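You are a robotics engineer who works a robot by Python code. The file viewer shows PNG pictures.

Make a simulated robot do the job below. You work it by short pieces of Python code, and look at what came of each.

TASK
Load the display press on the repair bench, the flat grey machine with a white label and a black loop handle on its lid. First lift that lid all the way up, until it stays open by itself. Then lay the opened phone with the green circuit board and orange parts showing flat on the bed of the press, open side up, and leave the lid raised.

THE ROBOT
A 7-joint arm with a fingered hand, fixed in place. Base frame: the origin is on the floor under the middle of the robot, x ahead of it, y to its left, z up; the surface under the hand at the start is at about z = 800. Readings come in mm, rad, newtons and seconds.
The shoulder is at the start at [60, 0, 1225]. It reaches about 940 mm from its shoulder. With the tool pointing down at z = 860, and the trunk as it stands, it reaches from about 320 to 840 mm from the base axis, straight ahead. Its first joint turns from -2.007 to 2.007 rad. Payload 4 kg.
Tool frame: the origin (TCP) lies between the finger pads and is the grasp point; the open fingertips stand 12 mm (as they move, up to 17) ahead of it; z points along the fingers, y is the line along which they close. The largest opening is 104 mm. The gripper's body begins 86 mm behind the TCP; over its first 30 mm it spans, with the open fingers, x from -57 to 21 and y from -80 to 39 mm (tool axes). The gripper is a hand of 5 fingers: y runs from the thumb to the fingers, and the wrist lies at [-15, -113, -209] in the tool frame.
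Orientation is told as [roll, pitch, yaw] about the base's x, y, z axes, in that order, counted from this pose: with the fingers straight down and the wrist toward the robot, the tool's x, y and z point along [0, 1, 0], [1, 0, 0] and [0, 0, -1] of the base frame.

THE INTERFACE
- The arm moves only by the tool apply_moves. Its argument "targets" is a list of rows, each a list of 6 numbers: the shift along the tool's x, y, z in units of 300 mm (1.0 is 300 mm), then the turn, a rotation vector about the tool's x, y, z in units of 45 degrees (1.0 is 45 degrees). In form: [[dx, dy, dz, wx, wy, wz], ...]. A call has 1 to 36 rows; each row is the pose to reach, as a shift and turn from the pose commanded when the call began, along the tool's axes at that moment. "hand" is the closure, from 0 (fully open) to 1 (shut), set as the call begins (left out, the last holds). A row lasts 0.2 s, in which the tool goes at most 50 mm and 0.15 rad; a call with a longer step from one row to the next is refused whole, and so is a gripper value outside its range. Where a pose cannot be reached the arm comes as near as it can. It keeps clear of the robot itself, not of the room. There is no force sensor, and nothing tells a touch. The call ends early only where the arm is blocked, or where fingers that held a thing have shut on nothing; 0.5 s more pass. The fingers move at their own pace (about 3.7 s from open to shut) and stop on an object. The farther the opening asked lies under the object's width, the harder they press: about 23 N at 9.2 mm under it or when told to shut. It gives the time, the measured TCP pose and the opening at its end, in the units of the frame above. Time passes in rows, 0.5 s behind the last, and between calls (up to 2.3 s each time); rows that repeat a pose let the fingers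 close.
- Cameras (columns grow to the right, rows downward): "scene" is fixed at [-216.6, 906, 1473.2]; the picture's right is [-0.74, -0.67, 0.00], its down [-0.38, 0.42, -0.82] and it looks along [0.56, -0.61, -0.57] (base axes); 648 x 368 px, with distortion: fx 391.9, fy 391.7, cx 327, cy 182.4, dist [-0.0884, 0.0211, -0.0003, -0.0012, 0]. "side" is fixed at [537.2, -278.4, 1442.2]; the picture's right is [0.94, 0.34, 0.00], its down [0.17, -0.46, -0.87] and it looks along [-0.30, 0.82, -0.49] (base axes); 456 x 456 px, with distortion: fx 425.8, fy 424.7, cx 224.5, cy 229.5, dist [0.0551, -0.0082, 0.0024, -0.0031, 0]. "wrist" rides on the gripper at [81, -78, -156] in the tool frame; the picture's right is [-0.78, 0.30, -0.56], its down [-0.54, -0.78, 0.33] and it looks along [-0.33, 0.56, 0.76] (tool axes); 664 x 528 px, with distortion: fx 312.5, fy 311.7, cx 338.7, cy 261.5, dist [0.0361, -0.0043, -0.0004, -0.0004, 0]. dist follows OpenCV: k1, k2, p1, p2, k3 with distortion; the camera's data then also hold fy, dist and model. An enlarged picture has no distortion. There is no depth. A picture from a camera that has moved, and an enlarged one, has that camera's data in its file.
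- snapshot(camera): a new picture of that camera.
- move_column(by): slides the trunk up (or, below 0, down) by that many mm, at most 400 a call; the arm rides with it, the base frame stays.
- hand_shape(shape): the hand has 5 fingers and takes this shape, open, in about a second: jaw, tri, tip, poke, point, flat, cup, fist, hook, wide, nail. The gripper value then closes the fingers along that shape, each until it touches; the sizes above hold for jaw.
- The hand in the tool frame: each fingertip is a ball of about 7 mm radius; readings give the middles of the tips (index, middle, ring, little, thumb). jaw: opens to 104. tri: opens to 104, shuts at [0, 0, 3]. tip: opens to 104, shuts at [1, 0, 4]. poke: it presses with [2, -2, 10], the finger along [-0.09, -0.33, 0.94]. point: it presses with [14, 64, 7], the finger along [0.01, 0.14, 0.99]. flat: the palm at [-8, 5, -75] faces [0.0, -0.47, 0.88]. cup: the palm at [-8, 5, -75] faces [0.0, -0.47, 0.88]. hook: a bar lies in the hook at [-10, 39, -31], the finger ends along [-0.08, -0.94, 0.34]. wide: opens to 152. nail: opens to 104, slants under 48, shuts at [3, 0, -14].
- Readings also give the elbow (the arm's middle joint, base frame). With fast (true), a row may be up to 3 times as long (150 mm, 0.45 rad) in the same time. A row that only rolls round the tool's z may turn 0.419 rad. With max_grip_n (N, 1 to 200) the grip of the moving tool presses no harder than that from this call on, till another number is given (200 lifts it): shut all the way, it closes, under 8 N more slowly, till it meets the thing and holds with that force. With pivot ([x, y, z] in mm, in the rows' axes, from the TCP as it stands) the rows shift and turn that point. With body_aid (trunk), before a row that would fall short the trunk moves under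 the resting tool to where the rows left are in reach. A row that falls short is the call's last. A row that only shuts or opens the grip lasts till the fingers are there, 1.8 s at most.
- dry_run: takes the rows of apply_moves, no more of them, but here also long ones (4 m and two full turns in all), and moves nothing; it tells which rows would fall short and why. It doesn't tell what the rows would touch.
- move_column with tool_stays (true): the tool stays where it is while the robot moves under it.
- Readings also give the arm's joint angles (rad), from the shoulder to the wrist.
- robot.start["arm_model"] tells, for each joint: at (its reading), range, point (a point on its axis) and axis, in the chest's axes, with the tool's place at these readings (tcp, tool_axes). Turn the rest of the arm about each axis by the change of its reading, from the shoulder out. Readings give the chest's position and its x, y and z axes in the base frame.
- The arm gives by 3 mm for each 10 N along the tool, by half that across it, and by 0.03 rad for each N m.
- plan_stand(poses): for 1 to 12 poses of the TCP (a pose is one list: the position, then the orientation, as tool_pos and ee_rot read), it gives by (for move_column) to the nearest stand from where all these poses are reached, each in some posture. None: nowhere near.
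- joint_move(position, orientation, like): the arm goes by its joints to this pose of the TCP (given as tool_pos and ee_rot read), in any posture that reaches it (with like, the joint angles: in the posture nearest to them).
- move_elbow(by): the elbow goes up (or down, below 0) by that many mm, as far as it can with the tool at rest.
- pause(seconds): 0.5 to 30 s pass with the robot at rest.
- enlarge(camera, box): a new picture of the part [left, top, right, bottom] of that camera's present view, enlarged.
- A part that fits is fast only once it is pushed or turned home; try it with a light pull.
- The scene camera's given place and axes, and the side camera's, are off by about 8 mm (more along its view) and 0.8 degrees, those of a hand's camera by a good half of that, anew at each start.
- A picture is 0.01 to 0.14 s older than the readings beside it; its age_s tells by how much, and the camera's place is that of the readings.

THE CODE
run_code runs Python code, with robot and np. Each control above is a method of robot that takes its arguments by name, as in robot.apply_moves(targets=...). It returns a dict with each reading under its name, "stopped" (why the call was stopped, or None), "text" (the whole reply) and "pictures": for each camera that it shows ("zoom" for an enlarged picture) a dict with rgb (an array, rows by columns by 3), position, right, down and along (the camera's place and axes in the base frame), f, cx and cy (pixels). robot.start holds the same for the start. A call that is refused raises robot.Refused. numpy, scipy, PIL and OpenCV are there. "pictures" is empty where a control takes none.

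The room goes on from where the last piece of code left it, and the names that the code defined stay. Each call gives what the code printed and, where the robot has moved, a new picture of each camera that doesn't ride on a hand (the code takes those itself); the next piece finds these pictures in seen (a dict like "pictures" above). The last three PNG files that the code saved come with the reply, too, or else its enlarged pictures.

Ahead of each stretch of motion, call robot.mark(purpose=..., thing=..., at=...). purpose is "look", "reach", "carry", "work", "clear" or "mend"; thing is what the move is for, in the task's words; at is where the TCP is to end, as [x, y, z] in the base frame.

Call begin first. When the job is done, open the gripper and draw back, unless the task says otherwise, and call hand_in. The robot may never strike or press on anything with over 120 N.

Request:
begin()

```text
The code runs in /workdir/runs/start0.
time_s: 0.0
tool_pos: [68.0, 475.6, 1174.2]
ee_rot: [-0.002, 0.0, -0.001]
gripper_width: 103.8
shape: jaw
fingertips: [[7.2, 57.9, 3.0], [-11.3, 59.0, 4.0], [-28.1, 58.9, -0.5], [-42.9, 57.9, -19.7], [0.5, -58.6, 2.4]]
joint angles: [-1.67, 0.464, 0.169, 1.567, -0.714, 1.372, 2.068]
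elbow: [42.8, 155.1, 1536.2]
trunk travel left (down, up): [-805.0, 185.0]
chest position: [-0.3, 3.2, 1224.5]
chest axes: [[1.0, 0.0004, 0.0002], [-0.0004, 1.0, -0.0021], [-0.0002, 0.0021, 1.0]]
at 0 s; pictures: scene, side
```

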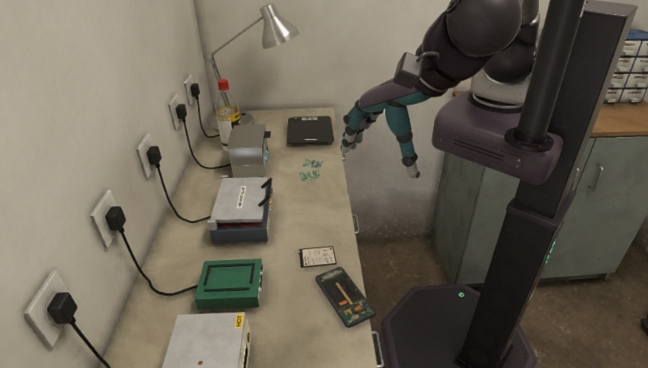

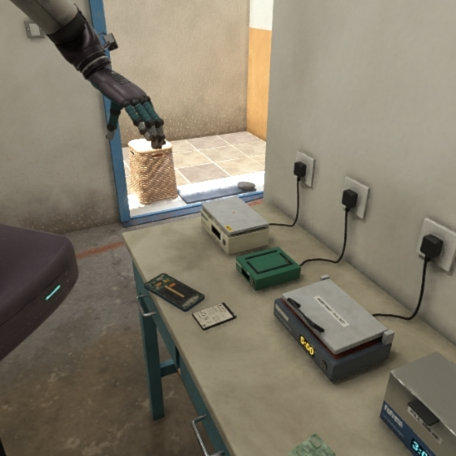

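```python
import numpy as np, cv2
from PIL import Image
print({k:v for k,v in robot.start.items() if k not in('pictures',)})
P=robot.start['pictures']
for k,v in P.items(): print(k,{a:b for a,b in v.items() if a!='rgb'})
z1=robot.enlarge(camera='scene',box=[195,165,295,255])
z2=robot.enlarge(camera='side',box=[265,265,405,395])
z3=robot.enlarge(camera='side',box=[135,255,245,345])
for i,z in enumerate([z1,z2,z3]):
    p=z['pictures']['zoom'];print({a:b for a,b in p.items() if a!='rgb'},p['rgb'].shape)
    Image.fromarray(p['rgb']).save(f'z{i}.png')
```

```text
{'stopped': None, 'text': 'time_s: 0.0\ntool_pos: [68.0, 475.6, 1174.2]\nee_rot: [-0.002, 0.0, -0.001]\ngripper_width: 103.8\nshape: jaw\nfingertips: [[7.2, 57.9, 3.0], [-11.3, 59.0, 4.0], [-28.1, 58.9, -0.5], [-42.9, 57.9, -19.7], [0.5, -58.6, 2.4]]\njoint angles: [-1.67, 0.464, 0.169, 1.567, -0.714, 1.372, 2.068]\nelbow: [42.8, 155.1, 1536.2]\ntrunk travel left (down, up): [-805.0, 185.0]\nchest position: [-0.3, 3.2, 1224.5]\nchest axes: [[1.0, 0.0004, 0.0002], [-0.0004, 1.0, -0.0021], [-0.0002, 0.0021, 1.0]]', 'time_s': 0.0, 'tool_pos': [68.0, 475.6, 1174.2], 'ee_rot': [-0.002, 0.0, -0.001], 'gripper_width': 103.8, 'shape': 'jaw', 'fingertips': [[7.2, 57.9, 3.0], [-11.3, 59.0, 4.0], [-28.1, 58.9, -0.5], [-42.9, 57.9, -19.7], [0.5, -58.6, 2.4]], 'joint angles': [-1.67, 0.464, 0.169, 1.567, -0.714, 1.372, 2.068], 'elbow': [42.8, 155.1, 1536.2], 'trunk travel left (down, up)': [-805.0, 185.0], 'chest position': [-0.3, 3.2, 1224.5], 'chest axes': [[1.0, 0.0004, 0.0002], [-0.0004, 1.0, -0.0021], [-0.0002, 0.0021, 1.0]], 'arm_model': {'at': [-1.67011, 0.46478, 0.16912, 1.56713, -0.71297, 1.37183, 2.06822], 'range': [[-1.95477, 1.95477], [-0.31416, 2.70526], [-2.56563, 2.56563], [0.03491, 2.6529], [-2.86234, 2.86234],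 [-2.00713, 2.00713], [-3.00197, 3.00197]], 'point': [[60.2, -2.4, -99.9], [60.2, -2.6, 0.1], [55.6, 44.0, 94.1], [44.8, 152.8, 313.3], [16.2, 249.4, 264.4], [-44.5, 454.8, 160.5], [-2.5, 454.9, 104.6]], 'axis': [[-0.0002, 0.0021, -1.0], [-0.9951, -0.0992, 0.0], [-0.0443, 0.4441, 0.8949], [-0.9659, -0.2476, 0.0751], [-0.2551, 0.8627, -0.4366], [-0.7023, -0.4757, -0.5296], [0.6011, 0.0024, -0.7992]], 'slides': [False, False, False, False, False, False, False], 'tcp': [68.7, 470.4, -48.8], 'tool_axes': [[-0.0001, 1.0, 0.0029], [1.0, 0.0001, -0.0009], [-0.0009, 0.0029, -1.0]]}}
scene {'position': array([-216.6,  906. , 1473.2]), 'right': array([-0.7388, -0.674 ,  0.    ]), 'down': array([-0.3816,  0.4183, -0.8243]), 'along': array([ 0.5556, -0.6089, -0.5662]), 'f': 391.9, 'cx': 327.0, 'cy': 182.4, 'fy': 391.7, 'dist': array([-0.0884,  0.0211, -0.0003, -0.0012,  0.    ]), 'model': 'radial', 'age_s': 0.037}
wrist {'position': array([  -9.4,  556.9, 1330.4]), 'right': array([ 0.298 , -0.775 ,  0.5572]), 'down': array([-0.7771, -0.536 , -0.3298]), 'along': array([ 0.5544, -0.3347, -0.762 ]), 'f': 312.5, 'cx': 338.7, 'cy': 261.5, 'fy': 311.7, 'dist': array([ 0.0361, -0.0043, -0.0004, -0.0004,  0.    ]), 'model': 'radial', 'age_s': 0.04}
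side {'position': array([ 537.2, -278.4, 1442.2]), 'right': array([0.9407, 0.3391, 0.    ]), 'down': array([ 0.1656, -0.4592, -0.8727]), 'along': array([-0.296 ,  0.821 , -0.4882]), 'f': 425.8, 'cx': 224.5, 'cy': 229.5, 'fy': 424.7, 'dist': array([ 0.0551, -0.0082,  0.0024, -0.0031,  0.    ]), 'model': 'radial', 'age_s': 0.038}
{'position': array([-216.6,  906. , 1473.2]), 'right': array([-0.7388, -0.674 ,  0.    ]), 'down': array([-0.3816,  0.4183, -0.8243]), 'along': array([ 0.5556, -0.6089, -0.5662]), 'f': 1599.8, 'cx': 661.9, 'cy': 71.6, 'age_s': 0.037} (372, 648, 3)
{'position': array([ 537.2, -278.4, 1442.2]), 'right': array([0.9407, 0.3391, 0.    ]), 'down': array([ 0.1656, -0.4592, -0.8727]), 'along': array([-0.296 ,  0.821 , -0.4882]), 'f': 1395.6, 'cx': -132.2, 'cy': -98.8, 'age_s': 0.038} (456, 456, 3)
{'position': array([ 537.2, -278.4, 1442.2]), 'right': array([0.9407, 0.3391, 0.    ]), 'down': array([ 0.1656, -0.4592, -0.8727]), 'along': array([-0.296 ,  0.821 , -0.4882]), 'f': 1772.1, 'cx': 370.7, 'cy': -64.6, 'age_s': 0.038} (456, 456, 3)
at 0 s; pictures: z0.png, z1.png, z2.png
```

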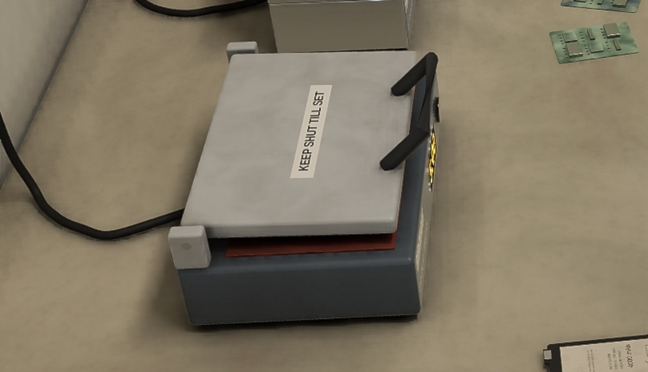

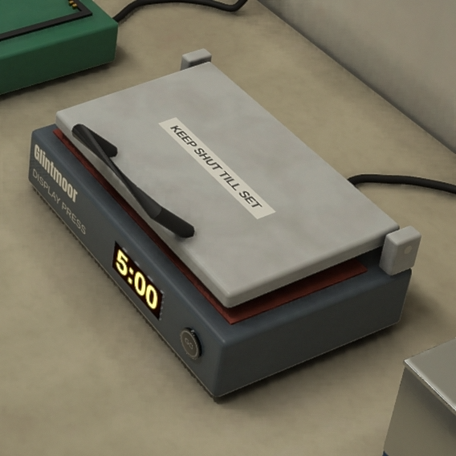

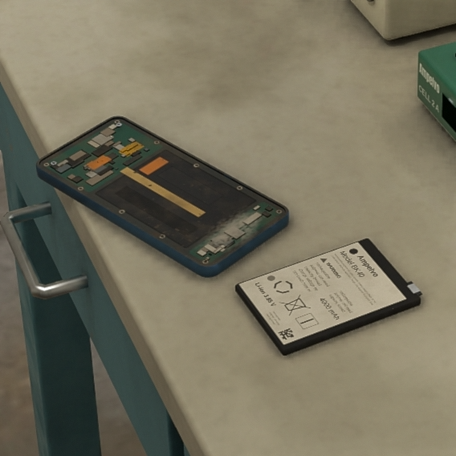

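```python
Z={}
def zoom(cam,box,name,scale=2):
    p=robot.enlarge(camera=cam,box=box)['pictures']['zoom']
    im=Image.fromarray(p['rgb']); im=im.resize((im.width*scale,im.height*scale),Image.LANCZOS); im.save(name+'.png')
    q=dict(p); q['f']=p['f']*scale; q['cx']=(p['cx']+.5)*scale-.5; q['cy']=(p['cy']+.5)*scale-.5; q['rgb']=np.array(im)
    Z[name]=q; return q
def ray(c,uv):
    K=np.array([[c['f'],0,c['cx']],[0,c.get('fy',c['f']),c['cy']],[0,0,1.]])
    d=np.array(c['dist'],float) if 'dist' in c and c['dist'] is not None else np.zeros(5)
    n=cv2.undistortPoints(np.array([[uv]],float),K,d)[0,0]
    v=np.array(c['right'])*n[0]+np.array(c['down'])*n[1]+np.array(c['along'])
    return np.array(c['position'],float),v/np.linalg.norm(v)
def onz(c,uv,z):
    o,v=ray(c,uv); return o+v*(z-o[2])/v[2]
def tri(*a):
    A=np.zeros((3,3));b=np.zeros(3);R=[ray(c,uv) for c,uv in a]
    for o,v in R:
        M=np.eye(3)-np.outer(v,v);A+=M;b+=M@o
    p=np.linalg.solve(A,b)
    return p,[round(float(np.linalg.norm(np.cross(p-o,v))),1) for o,v in R]
def proj(c,p):
    p=np.atleast_2d(p)-np.array(c['position']);R=np.array([c['right'],c['down'],c['along']])
    K=np.array([[c['f'],0,c['cx']],[0,c.get('fy',c['f']),c['cy']],[0,0,1.]])
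    d=np.array(c['dist'],float) if 'dist' in c and c['dist'] is not None else np.zeros(5)
    return cv2.projectPoints((p@R.T).astype(float),np.zeros(3),np.zeros(3),K,d)[0][:,0]
np.set_printoptions(precision=1,suppress=True)
zoom('scene',[203,172,283,248],'a0')
zoom('side',[270,270,400,390],'a1')
w=robot.snapshot(camera='wrist')['pictures']['wrist'];Z['w0']=w
Image.fromarray(w['rgb']).save('w0.png')
```

```text
at 0 s; pictures: a0.png, a1.png, w0.png
```

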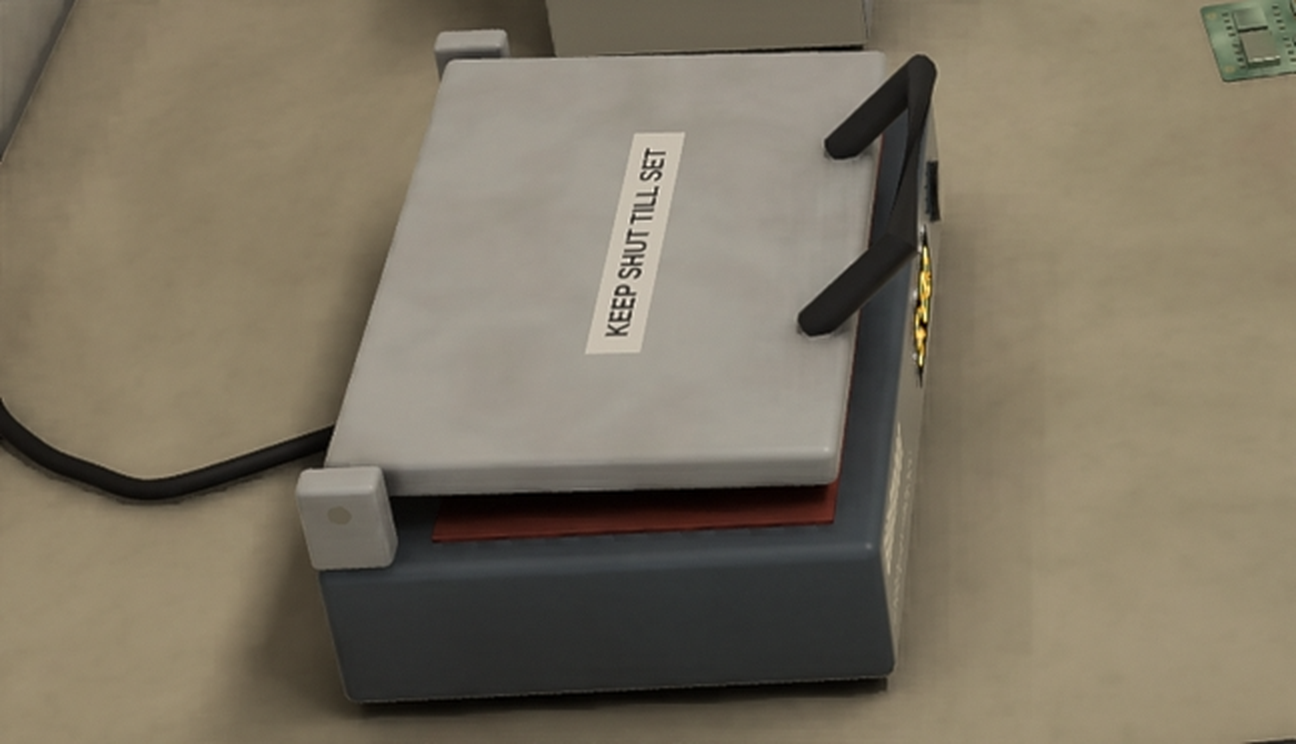

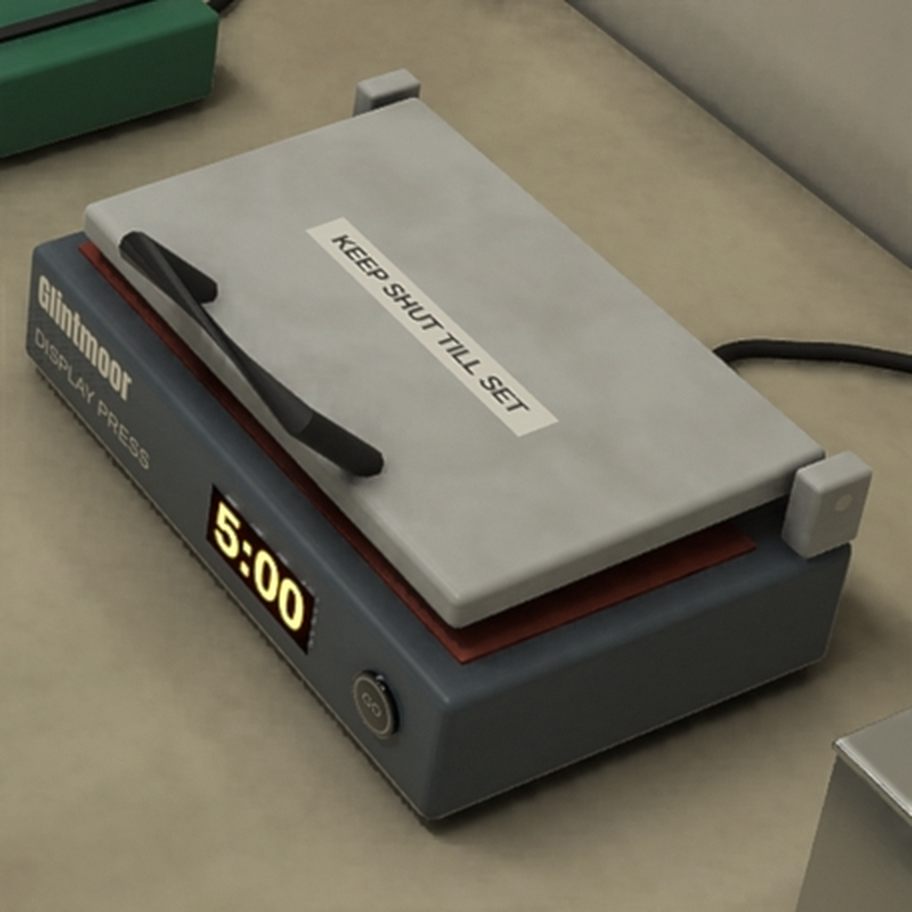

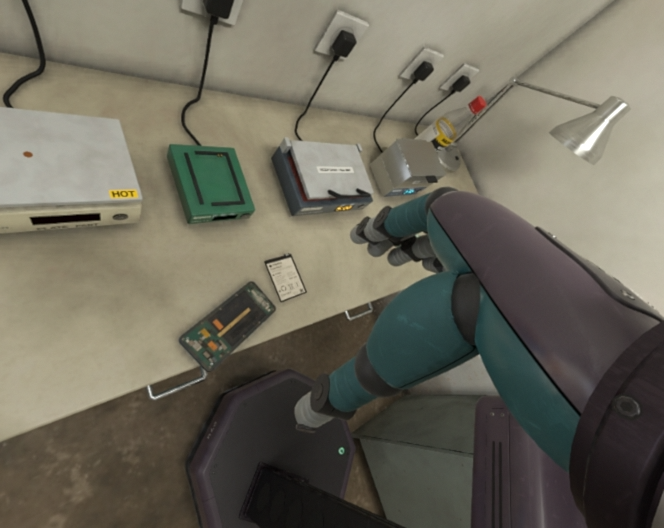

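```python
zoom('wrist',[265,128,385,223],'a2')
zoom('wrist',[170,248,320,378],'b2')
zoom('scene',[295,240,385,335],'b0')
```

```text
at 0 s; pictures: a2.png, b2.png, b0.png
```

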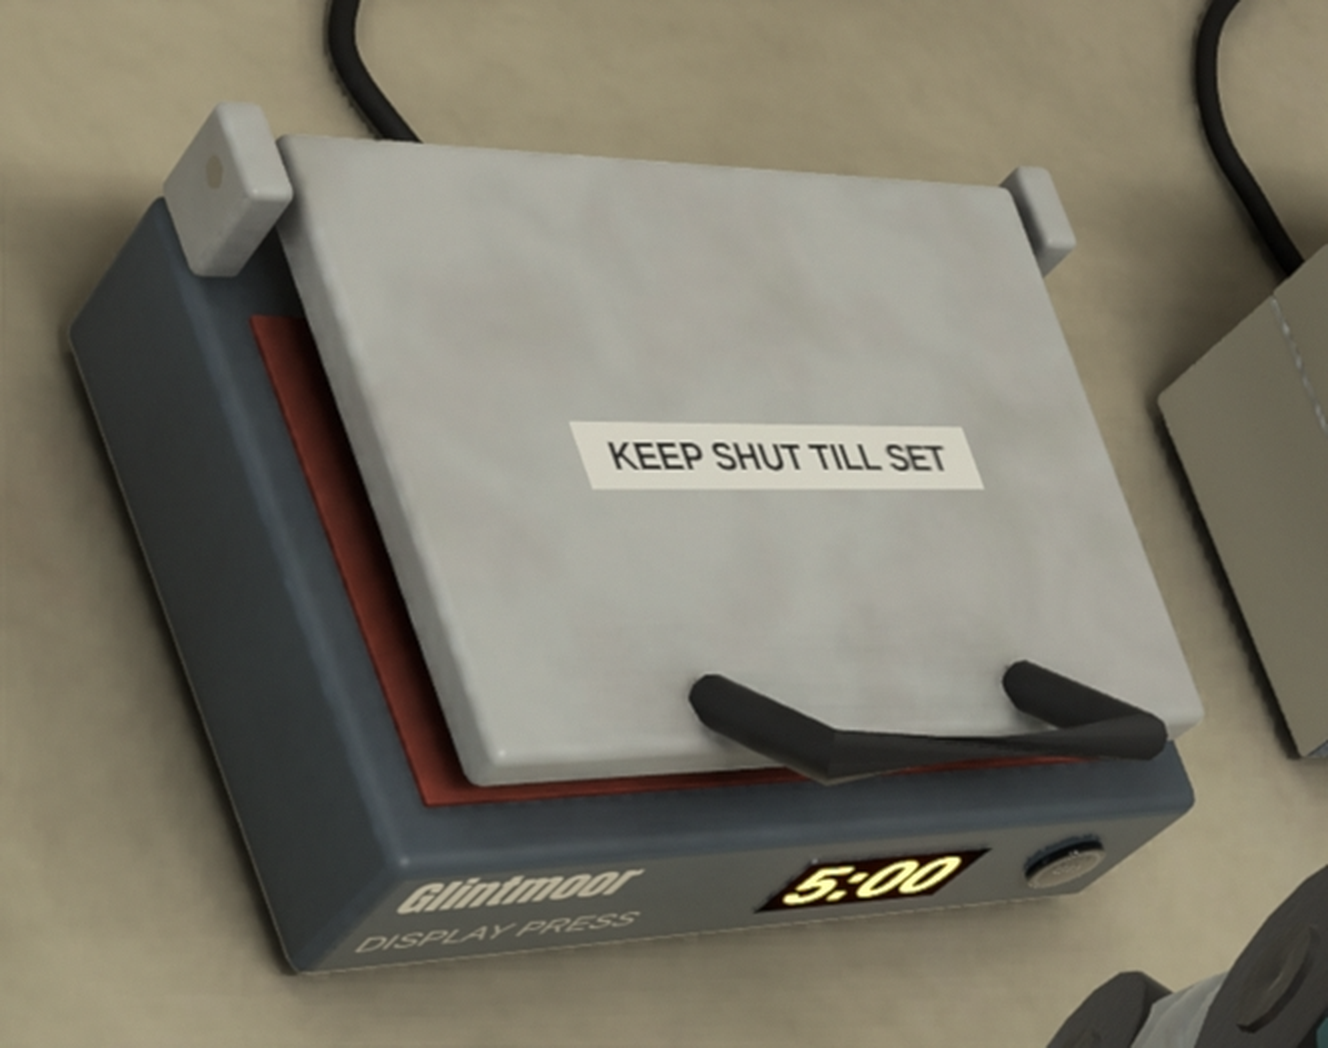

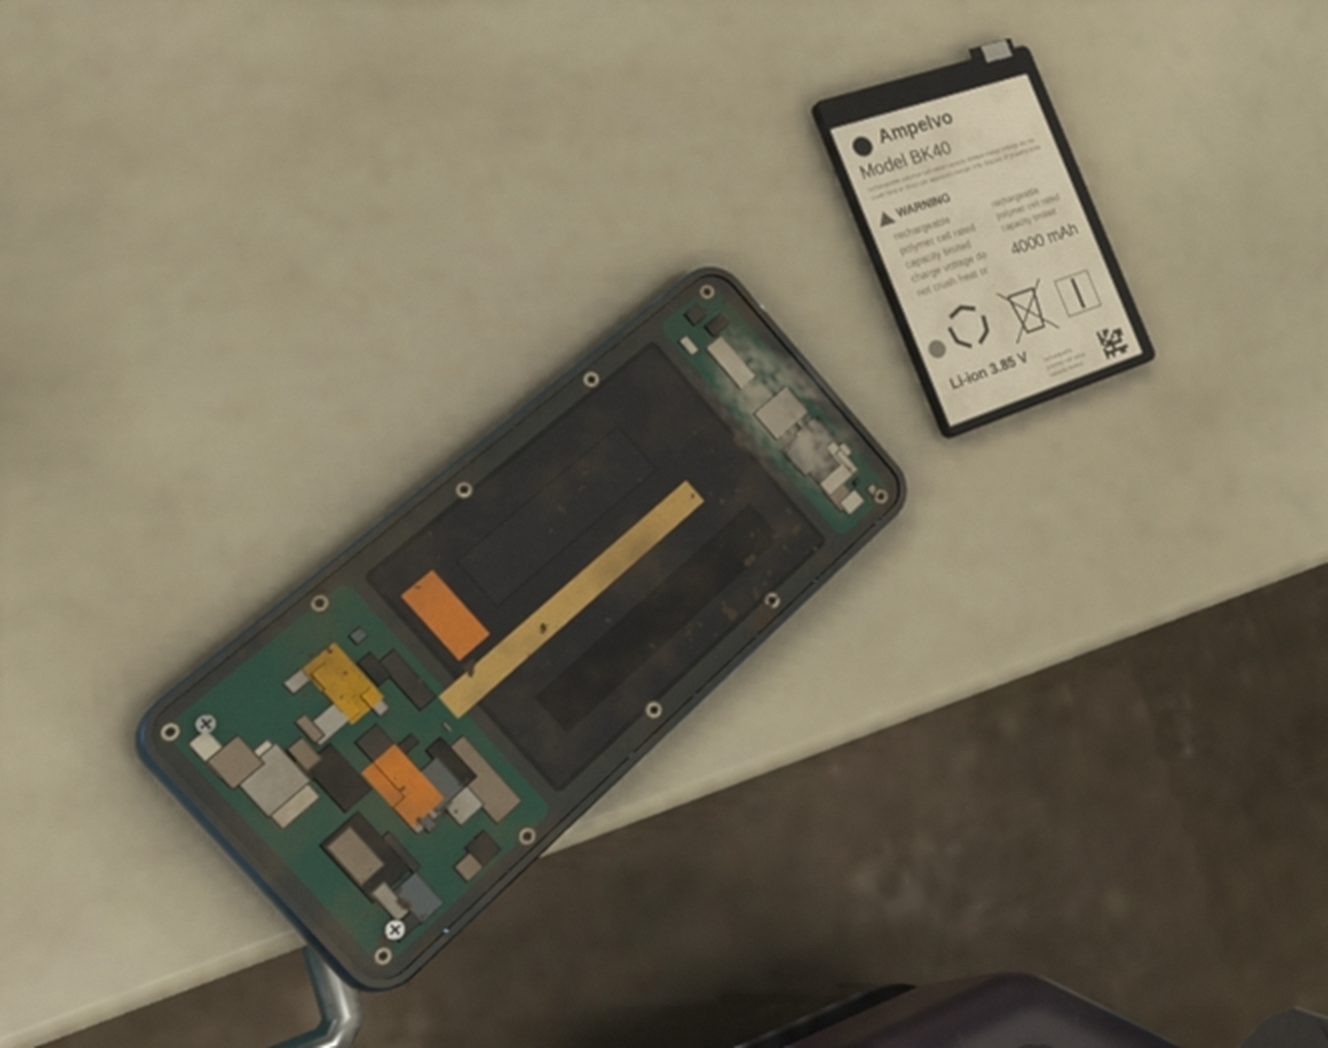

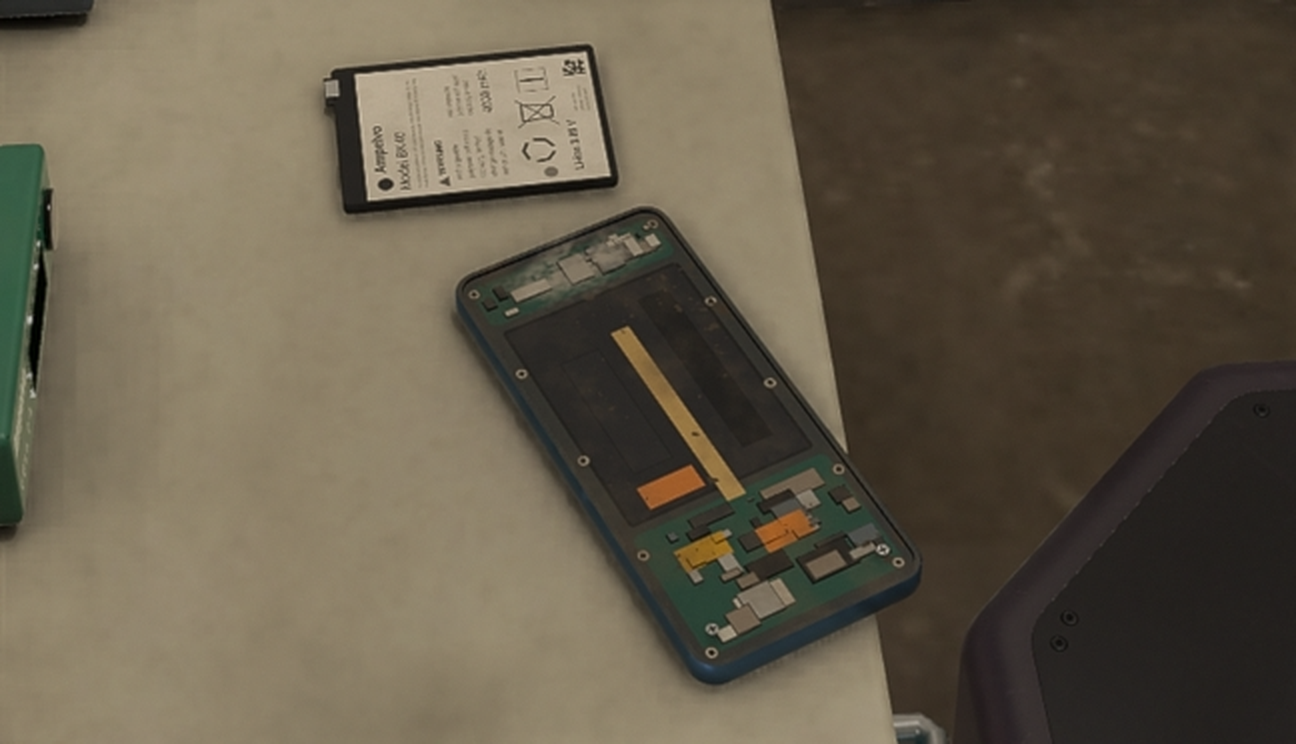

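```python
zoom('side',[138,252,242,350],'b1')
zoom('side',[275,285,340,345],'h1')
zoom('scene',[250,172,285,212],'h0')
```

```text
at 0 s; pictures: b1.png, h1.png, h0.png
```

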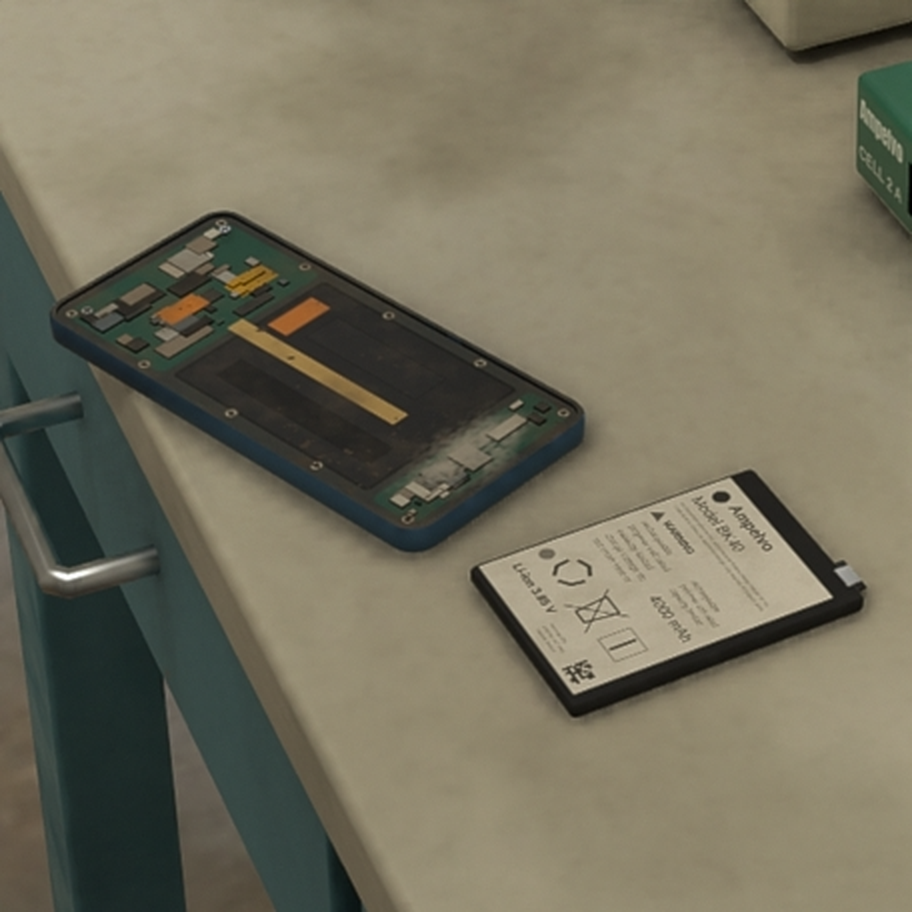

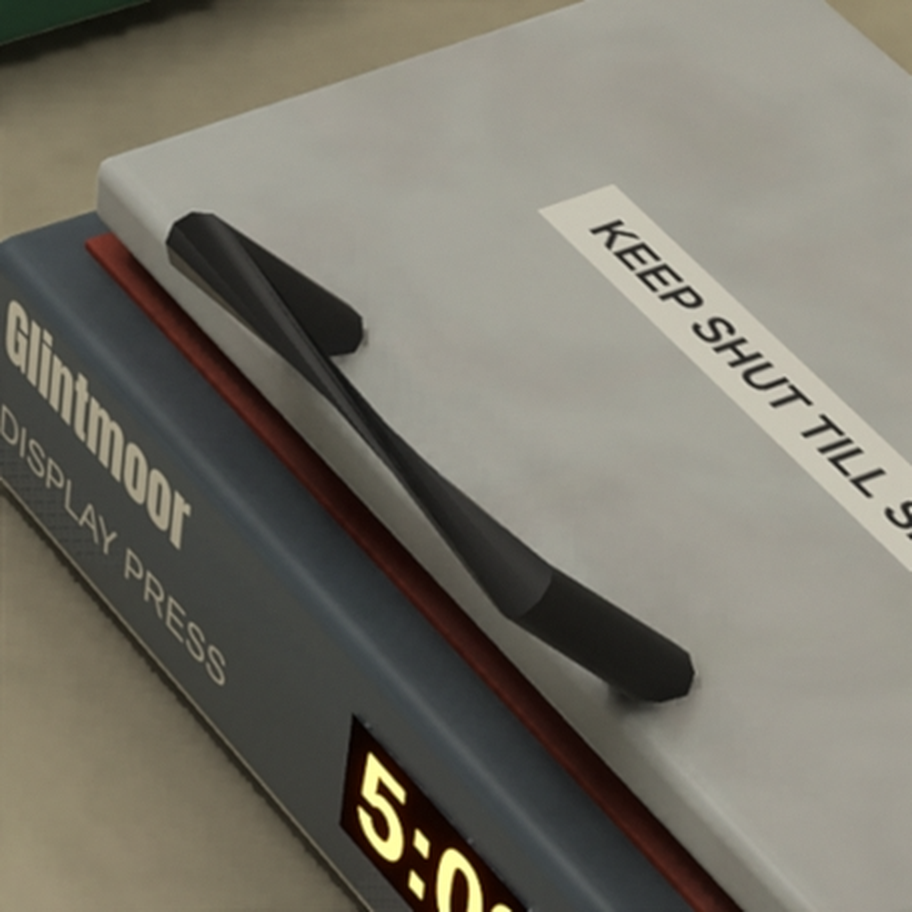

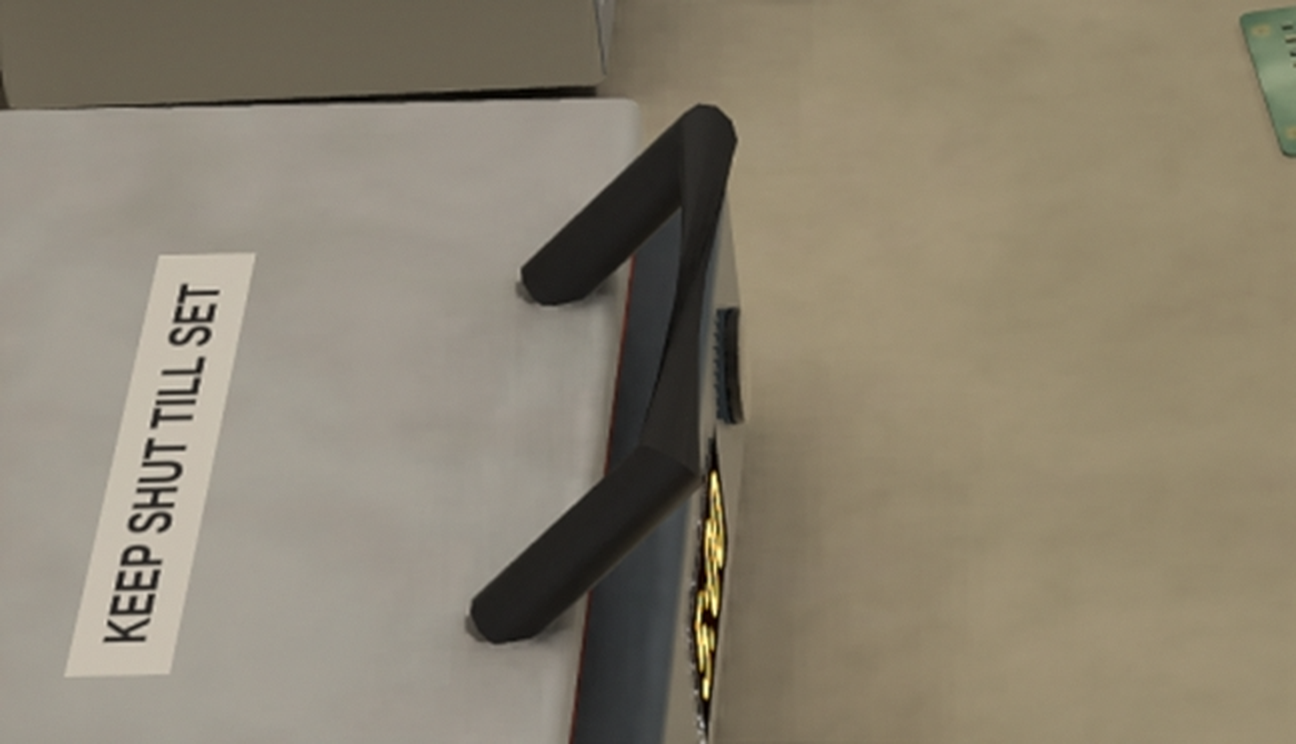

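```python
from scipy.optimize import least_squares
from scipy.spatial.transform import Rotation as Rot
obs={
'lab_bl':[('a0',(585,353)),('a1',(343,218)),('a2',(569,421))],
'lab_fl':[('a0',(640,352)),('a1',(306,231)),('a2',(593,489))],
'lab_br':[('a0',(634,133)),('a1',(558,421)),('a2',(962,427))],
'lab_fr':[('a0',(685,132)),('a1',(519,436)),('a2',(984,489))],
'mat_fl':[('a0',(833,520)),('a1',(79,246)),('a2',(425,804))],
'mat_bl':[('a0',(433,540)),('a2',(251,316))],
'pin_l':[('a0',(340,515)),('a2',(214,171))],
'bdot':[('b0',(385,184)),('b1',(721,497)),('b2',(862,146))],
'gdot':[('b0',(551,171)),('b1',(547,553)),('b2',(937,348))],
}
s0=[(474,294),(521,373),(583,460),(643,555),(711,652),(898,562),(838,468),(769,382),(710,300),(653,223)]
s1=[(563,412),(480,363),(388,315),(305,267),(220,222),(71,313),(144,364),(231,412),(317,465),(408,519)]
s2=[(707,291),(591,379),(463,489),(319,602),(169,732),(383,956),(527,835),(654,709),(772,600),(881,496)]
for i in range(10): obs[f's{i+1}']=[('b0',s0[i]),('b1',s1[i]),('b2',s2[i])]
for k,o in obs.items(): print(k,*tri(*[(Z[n],uv) for n,uv in o]))
zoom('scene',[325,105,435,190],'f0')
zoom('side',[98,90,178,160],'f1')
zoom('wrist',[280,190,450,440],'f2')
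R0=np.array([[0,1,0],[1,0,0],[0,0,-1.]]).T
def Rof(e): return Rot.from_euler('xyz',e).as_matrix()@R0
def eof(R): return Rot.from_matrix(R@R0.T).as_euler('xyz')
st=robot.start
tips=np.array(st['tool_pos'])+np.array(st['fingertips'])@Rof(st['ee_rot']).T
for n in ['f0','f1','f2']:
    im=Z[n]['rgb'].copy()
    for t,uv in zip(tips,proj(Z[n],tips)):
        r=7*Z[n]['f']/((t-Z[n]['position'])@Z[n]['along'])
        cv2.circle(im,tuple(int(round(x)) for x in uv),int(r),(255,0,0),1)
    print(n,proj(Z[n],tips))
    Image.fromarray(im).save(n+'.png')
```

```text
lab_bl [481.6 483.6 867.7] [9.5, 2.9, 11.4]
lab_fl [471.9 473.6 867.3] [9.5, 2.7, 11.3]
lab_br [552.8 413.1 867.7] [9.6, 3.2, 11.8]
lab_fr [543.  403.1 867.4] [9.5, 2.9, 11.6]
mat_fl [403.6 468.9 846.1] [9.2, 2.6, 10.8]
mat_bl [490.3 536.8 831.4] [10.3, 10.3]
pin_l [495.7 557.3 849.8] [10.1, 10.1]
bdot [264.7 456.4 799. ] [8.9, 2.9, 10.6]
gdot [230.2 418.8 799.6] [8.8, 2.9, 10.4]
s1 [212.6 472.  801.6] [8.9, 2.8, 10.3]
s2 [182.4 484.3 801.3] [8.6, 2.9, 10.0]
s3 [148.9 495.5 801.2] [8.5, 2.9, 9.9]
s4 [116.3 508.3 800.9] [8.5, 2.9, 9.7]
s5 [ 83.2 519.4 801.1] [8.2, 3.1, 9.5]
s6 [ 64.  464.5 801.4] [8.3, 3.0, 9.4]
s7 [ 94.7 450.8 801.6] [8.3, 2.9, 9.5]
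s8 [127.5 439.9 801.9] [8.4, 2.9, 9.7]
s9 [159.4 427.7 801.8] [8.4, 2.8, 9.8]
s10 [191.6 415.9 801.9] [8.7, 2.7, 10.0]
f0 [[360.6 355.9]
 [419.9 322.7]
 [477.7 270. ]
 [535.8 153. ]
 [930.6 571.2]]
f1 [[725.3 646.1]
 [683.1 682.4]
 [635.3 685.7]
 [579.3 600.6]
 [145.1 587.4]]
f2 [[608.6 224.8]
 [688.1 281.4]
 [775.3 324.9]
 [916.  340.1]
 [386.6 974.7]]
at 0 s; pictures: f0.png, f1.png, f2.png
```

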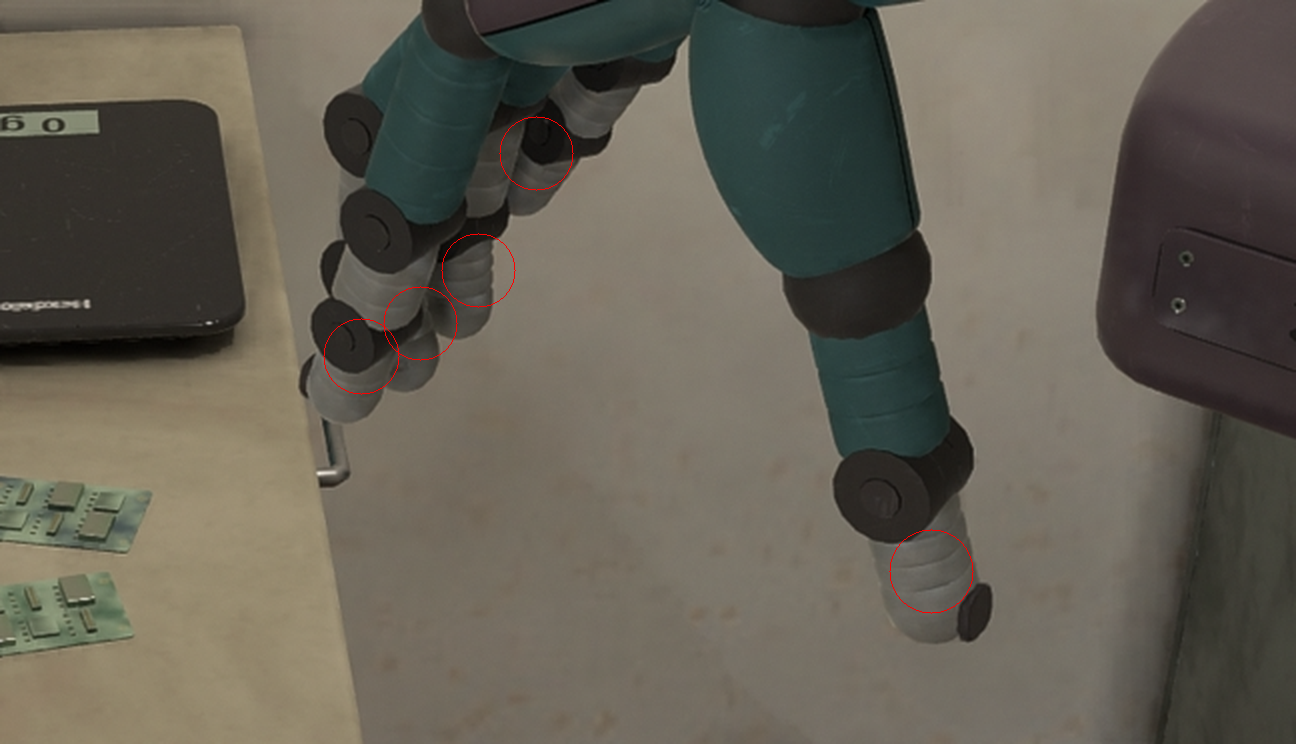

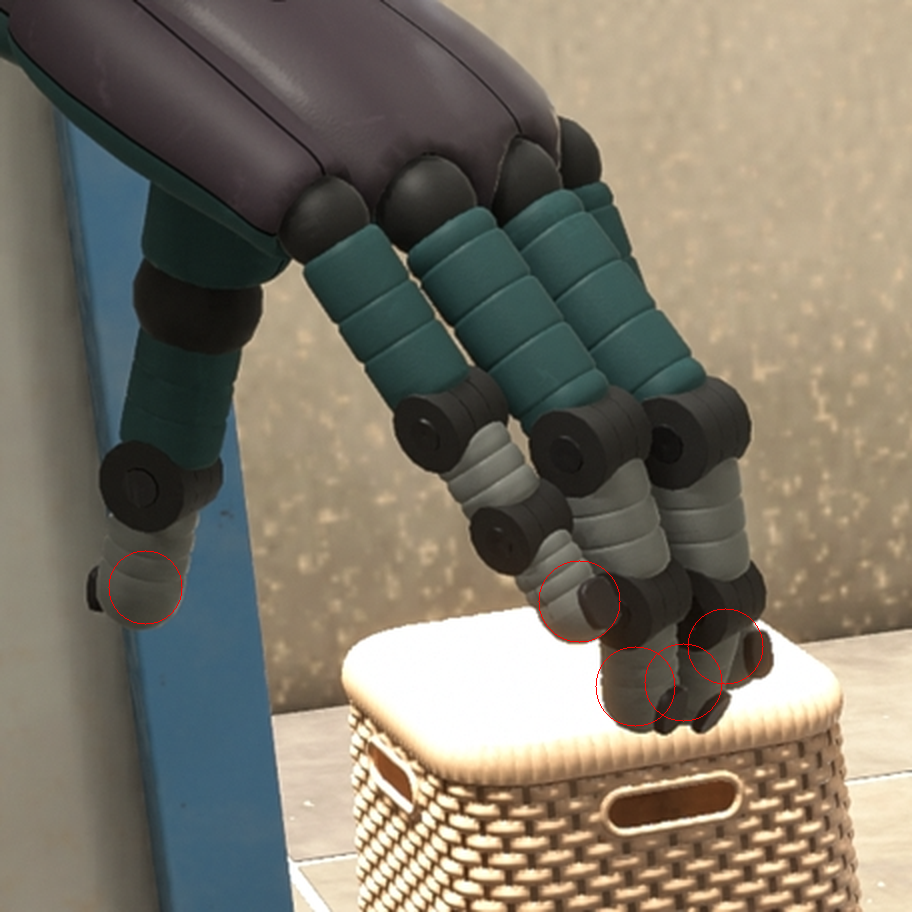

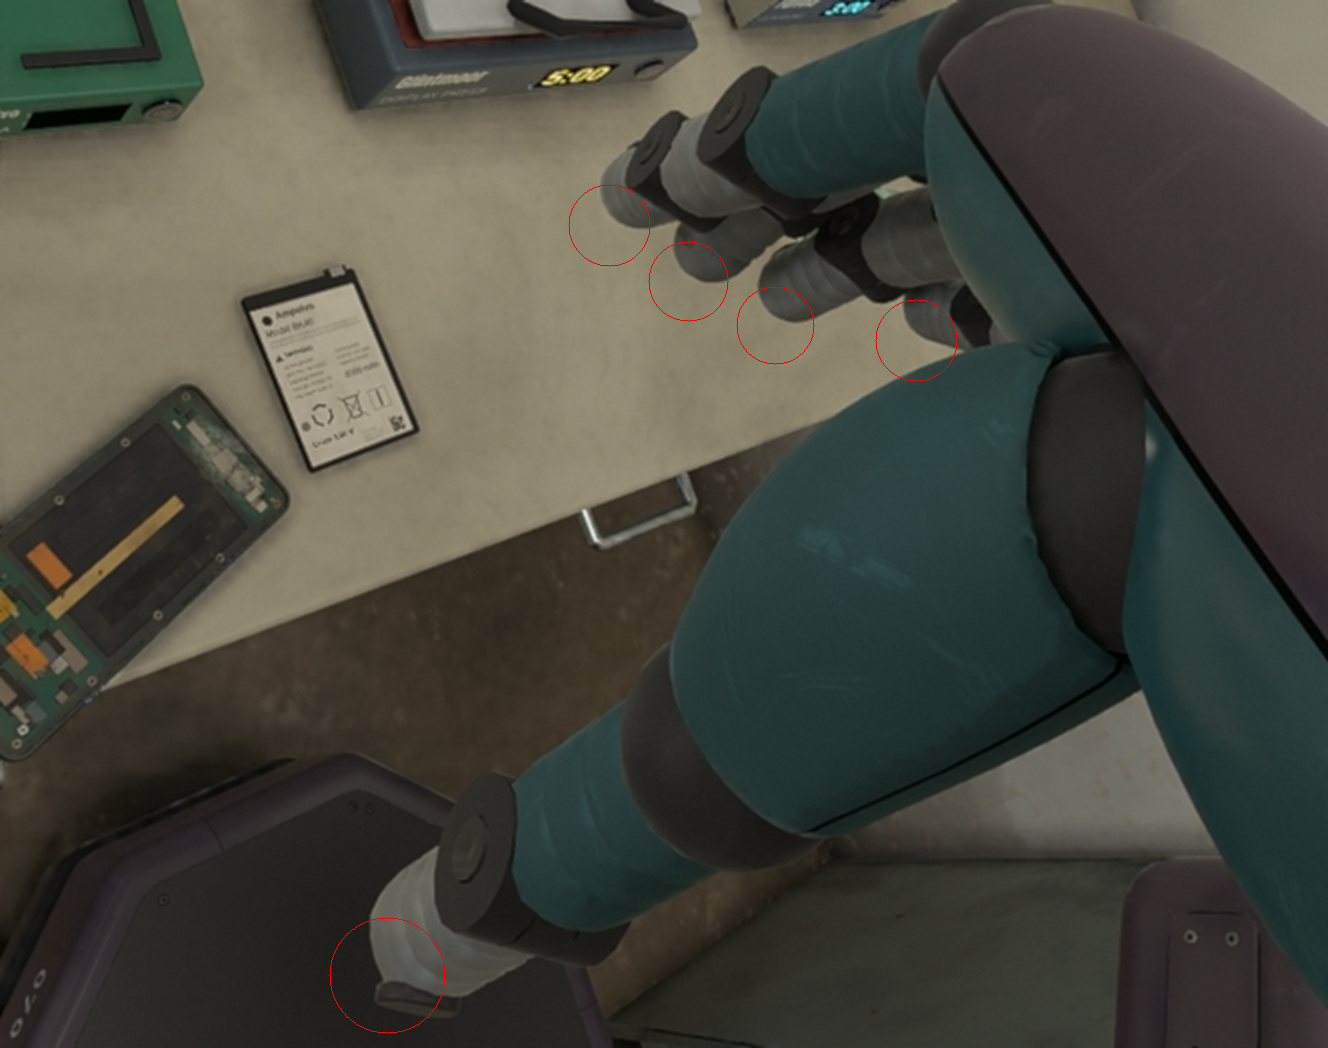

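```python
camof={'a0':0,'b0':0,'h0':0,'f0':0,'a1':1,'b1':1,'h1':1,'f1':1,'a2':2,'b2':2,'f2':2,'w0':2}
Z['S0']=P['scene'];Z['S1']=P['side'];camof['S0']=0;camof['S1']=1
known=[]
for n,L in {'f0':[(345,385),(403,356),(457,303),None,(926,599)],'f1':[(730,650),(686,690),(638,690),(577,604),(142,587)],'f2':[(641,187),(714,242),(797,283),(943,303),(427,927)]}.items():
    for t,uv in zip(tips,L):
        if uv: known.append((n,uv,t.copy()))
def corr(c,d):
    B=np.array([c['right'],c['down'],c['along']],float).T
    U,_,Vt=np.linalg.svd(B);B=U@Vt
    q=dict(c);q['position']=np.array(c['position'])+B@d[:3]
    B2=B@Rot.from_rotvec(d[3:]).as_matrix()
    q['right'],q['down'],q['along']=B2.T
    return q
def BA():
    global D,PT
    keys=list(obs)
    x0=np.concatenate([np.zeros(18)]+[tri(*[(Z[n],uv) for n,uv in obs[k]])[0] for k in keys])
    def nrm(n,uv):
        c=dict(Z[n]);c['right'],c['down'],c['along']=np.eye(3);v=ray(c,uv)[1];return v[:2]/v[2]
    O=[(i,n,nrm(n,uv)) for i,k in enumerate(keys) for n,uv in obs[k]]
    Kn=[(n,nrm(n,uv),t) for n,uv,t in known]
    names=set(o[1] for o in O)|set(k[0] for k in Kn)
    def res(x):
        d=x[:18].reshape(3,6);pts=x[18:].reshape(-1,3);r=[]
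        C={}
        for n in names:
            c=corr(Z[n],d[camof[n]]);C[n]=(c['position'],np.array([c['right'],c['down'],c['along']]))
        for i,n,m in O:
            q=C[n][1]@(pts[i]-C[n][0]); r+=list((q[:2]-m*q[2])/0.4)
        for n,m,t in Kn:
            q=C[n][1]@(t-C[n][0]); r+=list((q[:2]-m*q[2])/1.0)
        for j,s in enumerate([1,1,.6]):
            r+=list(d[j]/(s*np.array([5,5,9,.009,.009,.009])))
        for grp in (['s%d'%i for i in range(1,11)],['lab_bl','lab_fl','lab_br','lab_fr']):
            zz=np.array([pts[keys.index(k)][2] for k in grp]); r+=list((zz-zz.mean())/0.4)
        return np.array(r)
    s=least_squares(res,x0,x_scale='jac')
    D=s.x[:18].reshape(3,6);PT=dict(zip(keys,s.x[18:].reshape(-1,3)))
    print('cost',s.cost,len(s.fun));print(D[:,:3],np.degrees(D[:,3:]))
    cov=np.linalg.inv(s.jac.T@s.jac);sd=np.sqrt(np.diag(cov))[18:].reshape(-1,3)
    for k,e in zip(keys,sd): print(k,PT[k],e)
BA()
def C(n): return corr(Z[n],D[camof[n]])
def T(*a): return tri(*[(C(n),uv) for n,uv in a])
print('hl',T(('a0',(893,245)),('a1',(136,247)),('a2',(832,754))))
print('hr',T(('a0',(920,70)),('a1',(300,421)),('a2',(1146,736))))
print('footl',T(('a0',(815,322)),('a1',(203,289)),('a2',(712,697))))
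print('footr',T(('a0',(841,146)),('a1',(368,462)),('a2',(1023,682))))
print('lid fl',T(('a0',(829,451)),('a1',(91,208)),('a2',(497,754))))
print('lid fr',T(('a0',(880,54)),('a1',(456,600)),('a2',(1199,712))))
print('lid br',T(('a0',(450,62)),('a1',(820,450)),('a2',(1005,190))))
print('base fl bottom',T(('a0',(890,674)),('a1',(28,357)),('a2',(299,971))))
print('base fl top',T(('a0',(872,547)),('a1',(37,249)),('a2',(402,862))))
```

```text
cost 12.367112509837915 170
[[ 3.9 -3.7  9.5]
 [ 0.5 -2.9  2.4]
 [-4.4  4.7 -0.3]] [[ 0.3 -0.1  0.8]
 [-0.1 -0.1 -0.1]
 [-0.4 -0.   0.1]]
lab_bl [478.5 479.6 871.7] [2.4 1.7 2.1]
lab_fl [468.7 469.7 871.4] [2.4 1.7 2.1]
lab_br [549.3 409.1 871.7] [2.8 1.9 2.1]
lab_fr [539.5 399.3 871.5] [2.7 1.9 2.1]
mat_fl [400.8 465.6 850.1] [2.  1.6 2.1]
mat_bl [471.2 536.2 849.9] [2.6 1.7 2.4]
pin_l [477.1 555.8 867.1] [2.6 1.7 2.4]
bdot [262.6 454.3 803.4] [1.5 1.5 2.2]
gdot [228.2 417.2 803.8] [1.4 1.5 2.2]
s1 [210.8 470.  806.1] [1.4 1.4 2.1]
s2 [180.8 482.4 806. ] [1.3 1.4 2.1]
s3 [147.6 493.7 806. ] [1.2 1.3 2.1]
s4 [115.3 506.5 806. ] [1.2 1.3 2.1]
s5 [ 82.5 517.6 806.2] [1.2 1.3 2.1]
s6 [ 63.2 463.6 806.1] [1.2 1.3 2.1]
s7 [ 93.6 449.8 806.1] [1.2 1.3 2.1]
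s8 [126.2 438.8 806.2] [1.2 1.4 2.1]
s9 [157.8 426.6 806.1] [1.3 1.4 2.1]
s10 [189.8 414.7 806.1] [1.3 1.4 2.1]
hl (array([427.5, 415. , 895.3]), [1.3, 0.8, 0.8])
hr (array([484.2, 357.4, 895.4]), [0.4, 0.3, 0.3])
footl (array([444.7, 431.9, 871.4]), [0.3, 0.2, 0.1])
footr (array([501.8, 375.1, 871.1]), [0.4, 0.1, 0.3])
lid fl (array([404.1, 461.9, 868.5]), [0.4, 0.4, 0.3])
lid fr (array([531.6, 334.7, 868.3]), [0.4, 0.7, 0.3])
lid br (array([618.2, 421.8, 871.9]), [0.1, 0.3, 0.1])
base fl bottom (array([388.4, 463. , 804. ]), [0.2, 0.3, 0.2])
base fl top (array([388.4, 463.7, 847.2]), [0.1, 0.2, 0.3])
at 0 s; pictures: none, as the robot has not moved
```

```python
e=(PT['lab_bl']-PT['lab_br']+PT['lab_fl']-PT['lab_fr']);psi=np.arctan2(e[1],e[0])-np.pi/2;print(np.degrees(psi))
U=np.array([np.cos(psi),np.sin(psi),0]);V=np.array([-np.sin(psi),np.cos(psi),0]);W=np.array([0,0,1.])
F=np.array([U,V,W])
def L(p): return F@np.array(p)
def G(p): return F.T@np.array(p,float)
for k in ['lab_bl','lab_fr','mat_fl','mat_bl','pin_l']: print(k,L(PT[k]))
print('pin_r',L(onz(C('a1'),(844,502),PT['pin_l'][2])))
print('mat_fr',L(onz(C('a1'),(461,661),850)),'mat_br',L(onz(C('a1'),(755,546),850)))
for k,p in dict(hl=[427.5,415,895.3],hr=[484.2,357.4,895.4],footl=[444.7,431.9,871.4],footr=[501.8,375.1,871.1],lidfl=[404.1,461.9,868.5],lidfr=[531.6,334.7,868.3],lidbr=[618.2,421.8,871.9],basefl=[388.4,463,804]).items(): print(k,L(p))
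print('hmid',L(T(('h0',(692,272)),('h1',(358,420)),('a2',(985,746)))[0]),T(('h0',(692,272)),('h1',(358,420)),('a2',(985,746)))[1])
print('wall foot',L(onz(C('a1'),(570,3),798)),L(onz(C('a1'),(905,270),798)),L(onz(C('a0'),(3,155),798)))
print('edge',L(onz(C('b0'),(772,5),798)),L(onz(C('b0'),(893,740),798)),L(onz(C('b2'),(1320,565),798)),L(onz(C('b2'),(5,1046),798)),L(onz(C('b1'),(5,155),798)),L(onz(C('b1'),(408,905),798)))
S=np.array([PT['s%d'%i] for i in range(1,11)])
pc=S[[0,4,5,9]].mean(0);a=(S[0]+S[9]-S[4]-S[5]);a[2]=0;a/=np.linalg.norm(a);b=np.cross(W,a)
print('phone',pc,L(pc),np.degrees(np.arctan2(a[1],a[0])))
Fp=np.array([a,b,W])
for n,uv,z in [('b2',(450,474),806),('b2',(667,727),807),('b2',(820,373),807),('b2',(250,880),807),('b0',(570,462),807),('b0',(785,377),807),('b1',(225,421),807),('b1',(395,303),807)]:
    print(n,uv,Fp@(onz(C(n),uv,z)-pc))
# height of the phone's lower edge from the side camera
def onplane(c,uv,p0,n):
    o,v=ray(c,uv);return o+v*((p0-o)@n)/(v@n)
for uv in [(225,421),(225,443),(330,485),(330,507)]:
    print(uv,onplane(C('b1'),uv,pc-35.5*b,b))
print('battery',[Fp@(onz(C('b2'),uv,803.5)-pc) for uv in [(812,105),(1028,46),(1154,357),(946,437)]])
print('neighbour top',[L(T(('S0',a_),('w0',b_))[0]) for a_,b_ in [((229,149),(402,139)),((263,147),(415,177))]])
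```

```text
45.13252425555344
lab_bl [677.5  -0.8 871.7]
lab_fr [ 663.6 -100.7  871.5]
mat_fl [612.7  44.4 850.1]
mat_bl [712.4  44.3 849.9]
pin_l [730.5  53.9 867.1]
pin_r [ 730.5 -155.4  867.1]
mat_fr [ 612.6 -145.2  850. ] mat_br [ 712.1 -145.6  850. ]
hl [595.7 -10.2 895.3]
hr [594.9 -91.  895.4]
footl [619.8 -10.5 871.4]
footr [619.9 -91.  871.1]
lidfl [612.4  39.5 868.5]
lidfr [ 612.2 -140.6  868.3]
lidbr [ 735.1 -140.6  871.9]
basefl [602.2  51.4 804. ]
hmid [594.7 -51.6 895.3] [2.5, 0.9, 2.3]
wall foot [898.4 144.6 798. ] [895.2 -30.  798. ] [ 897.2 -211.9  798. ]
edge [380.   57.6 798. ] [381.2 329.4 798. ] [380.   48.7 798. ] [381.7 343.1 798. ] [379.9 379.6 798. ] [382.3  37.4 798. ]
phone [136.6 466.5 806.1] [427.  232.3 806.1] -20.726085376788053
b2 (450, 474) [ 0.7 33.4 -0.1]
b2 (667, 727) [ -0.6 -34.1   0.9]
b2 (820, 373) [75.6 -0.   0.9]
b2 (250, 880) [-75.5  -1.7   0.9]
b0 (570, 462) [ 1.1 33.2  0.9]
b0 (785, 377) [ -1.1 -33.9   0.9]
b1 (225, 421) [  2.4 -33.9   0.9]
b1 (395, 303) [-0.9 33.7  0.9]
(225, 421) [128.1 431.7 809. ]
(225, 443) [127.4 432.  801.1]
(330, 485) [166.3 417.3 808.8]
(330, 507) [165.7 417.5 801.1]
battery [array([119.1,  47.7,  -2.6]), array([175.6,  27. ,  -2.6]), array([146.5, -50.5,  -2.6]), array([ 90.6, -30.1,  -2.6])]
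neighbour top [array([ 733.4, -267. ,  903. ]), array([ 629.8, -265.3,  901.3])]
at 0 s; pictures: none, as the robot has not moved
```

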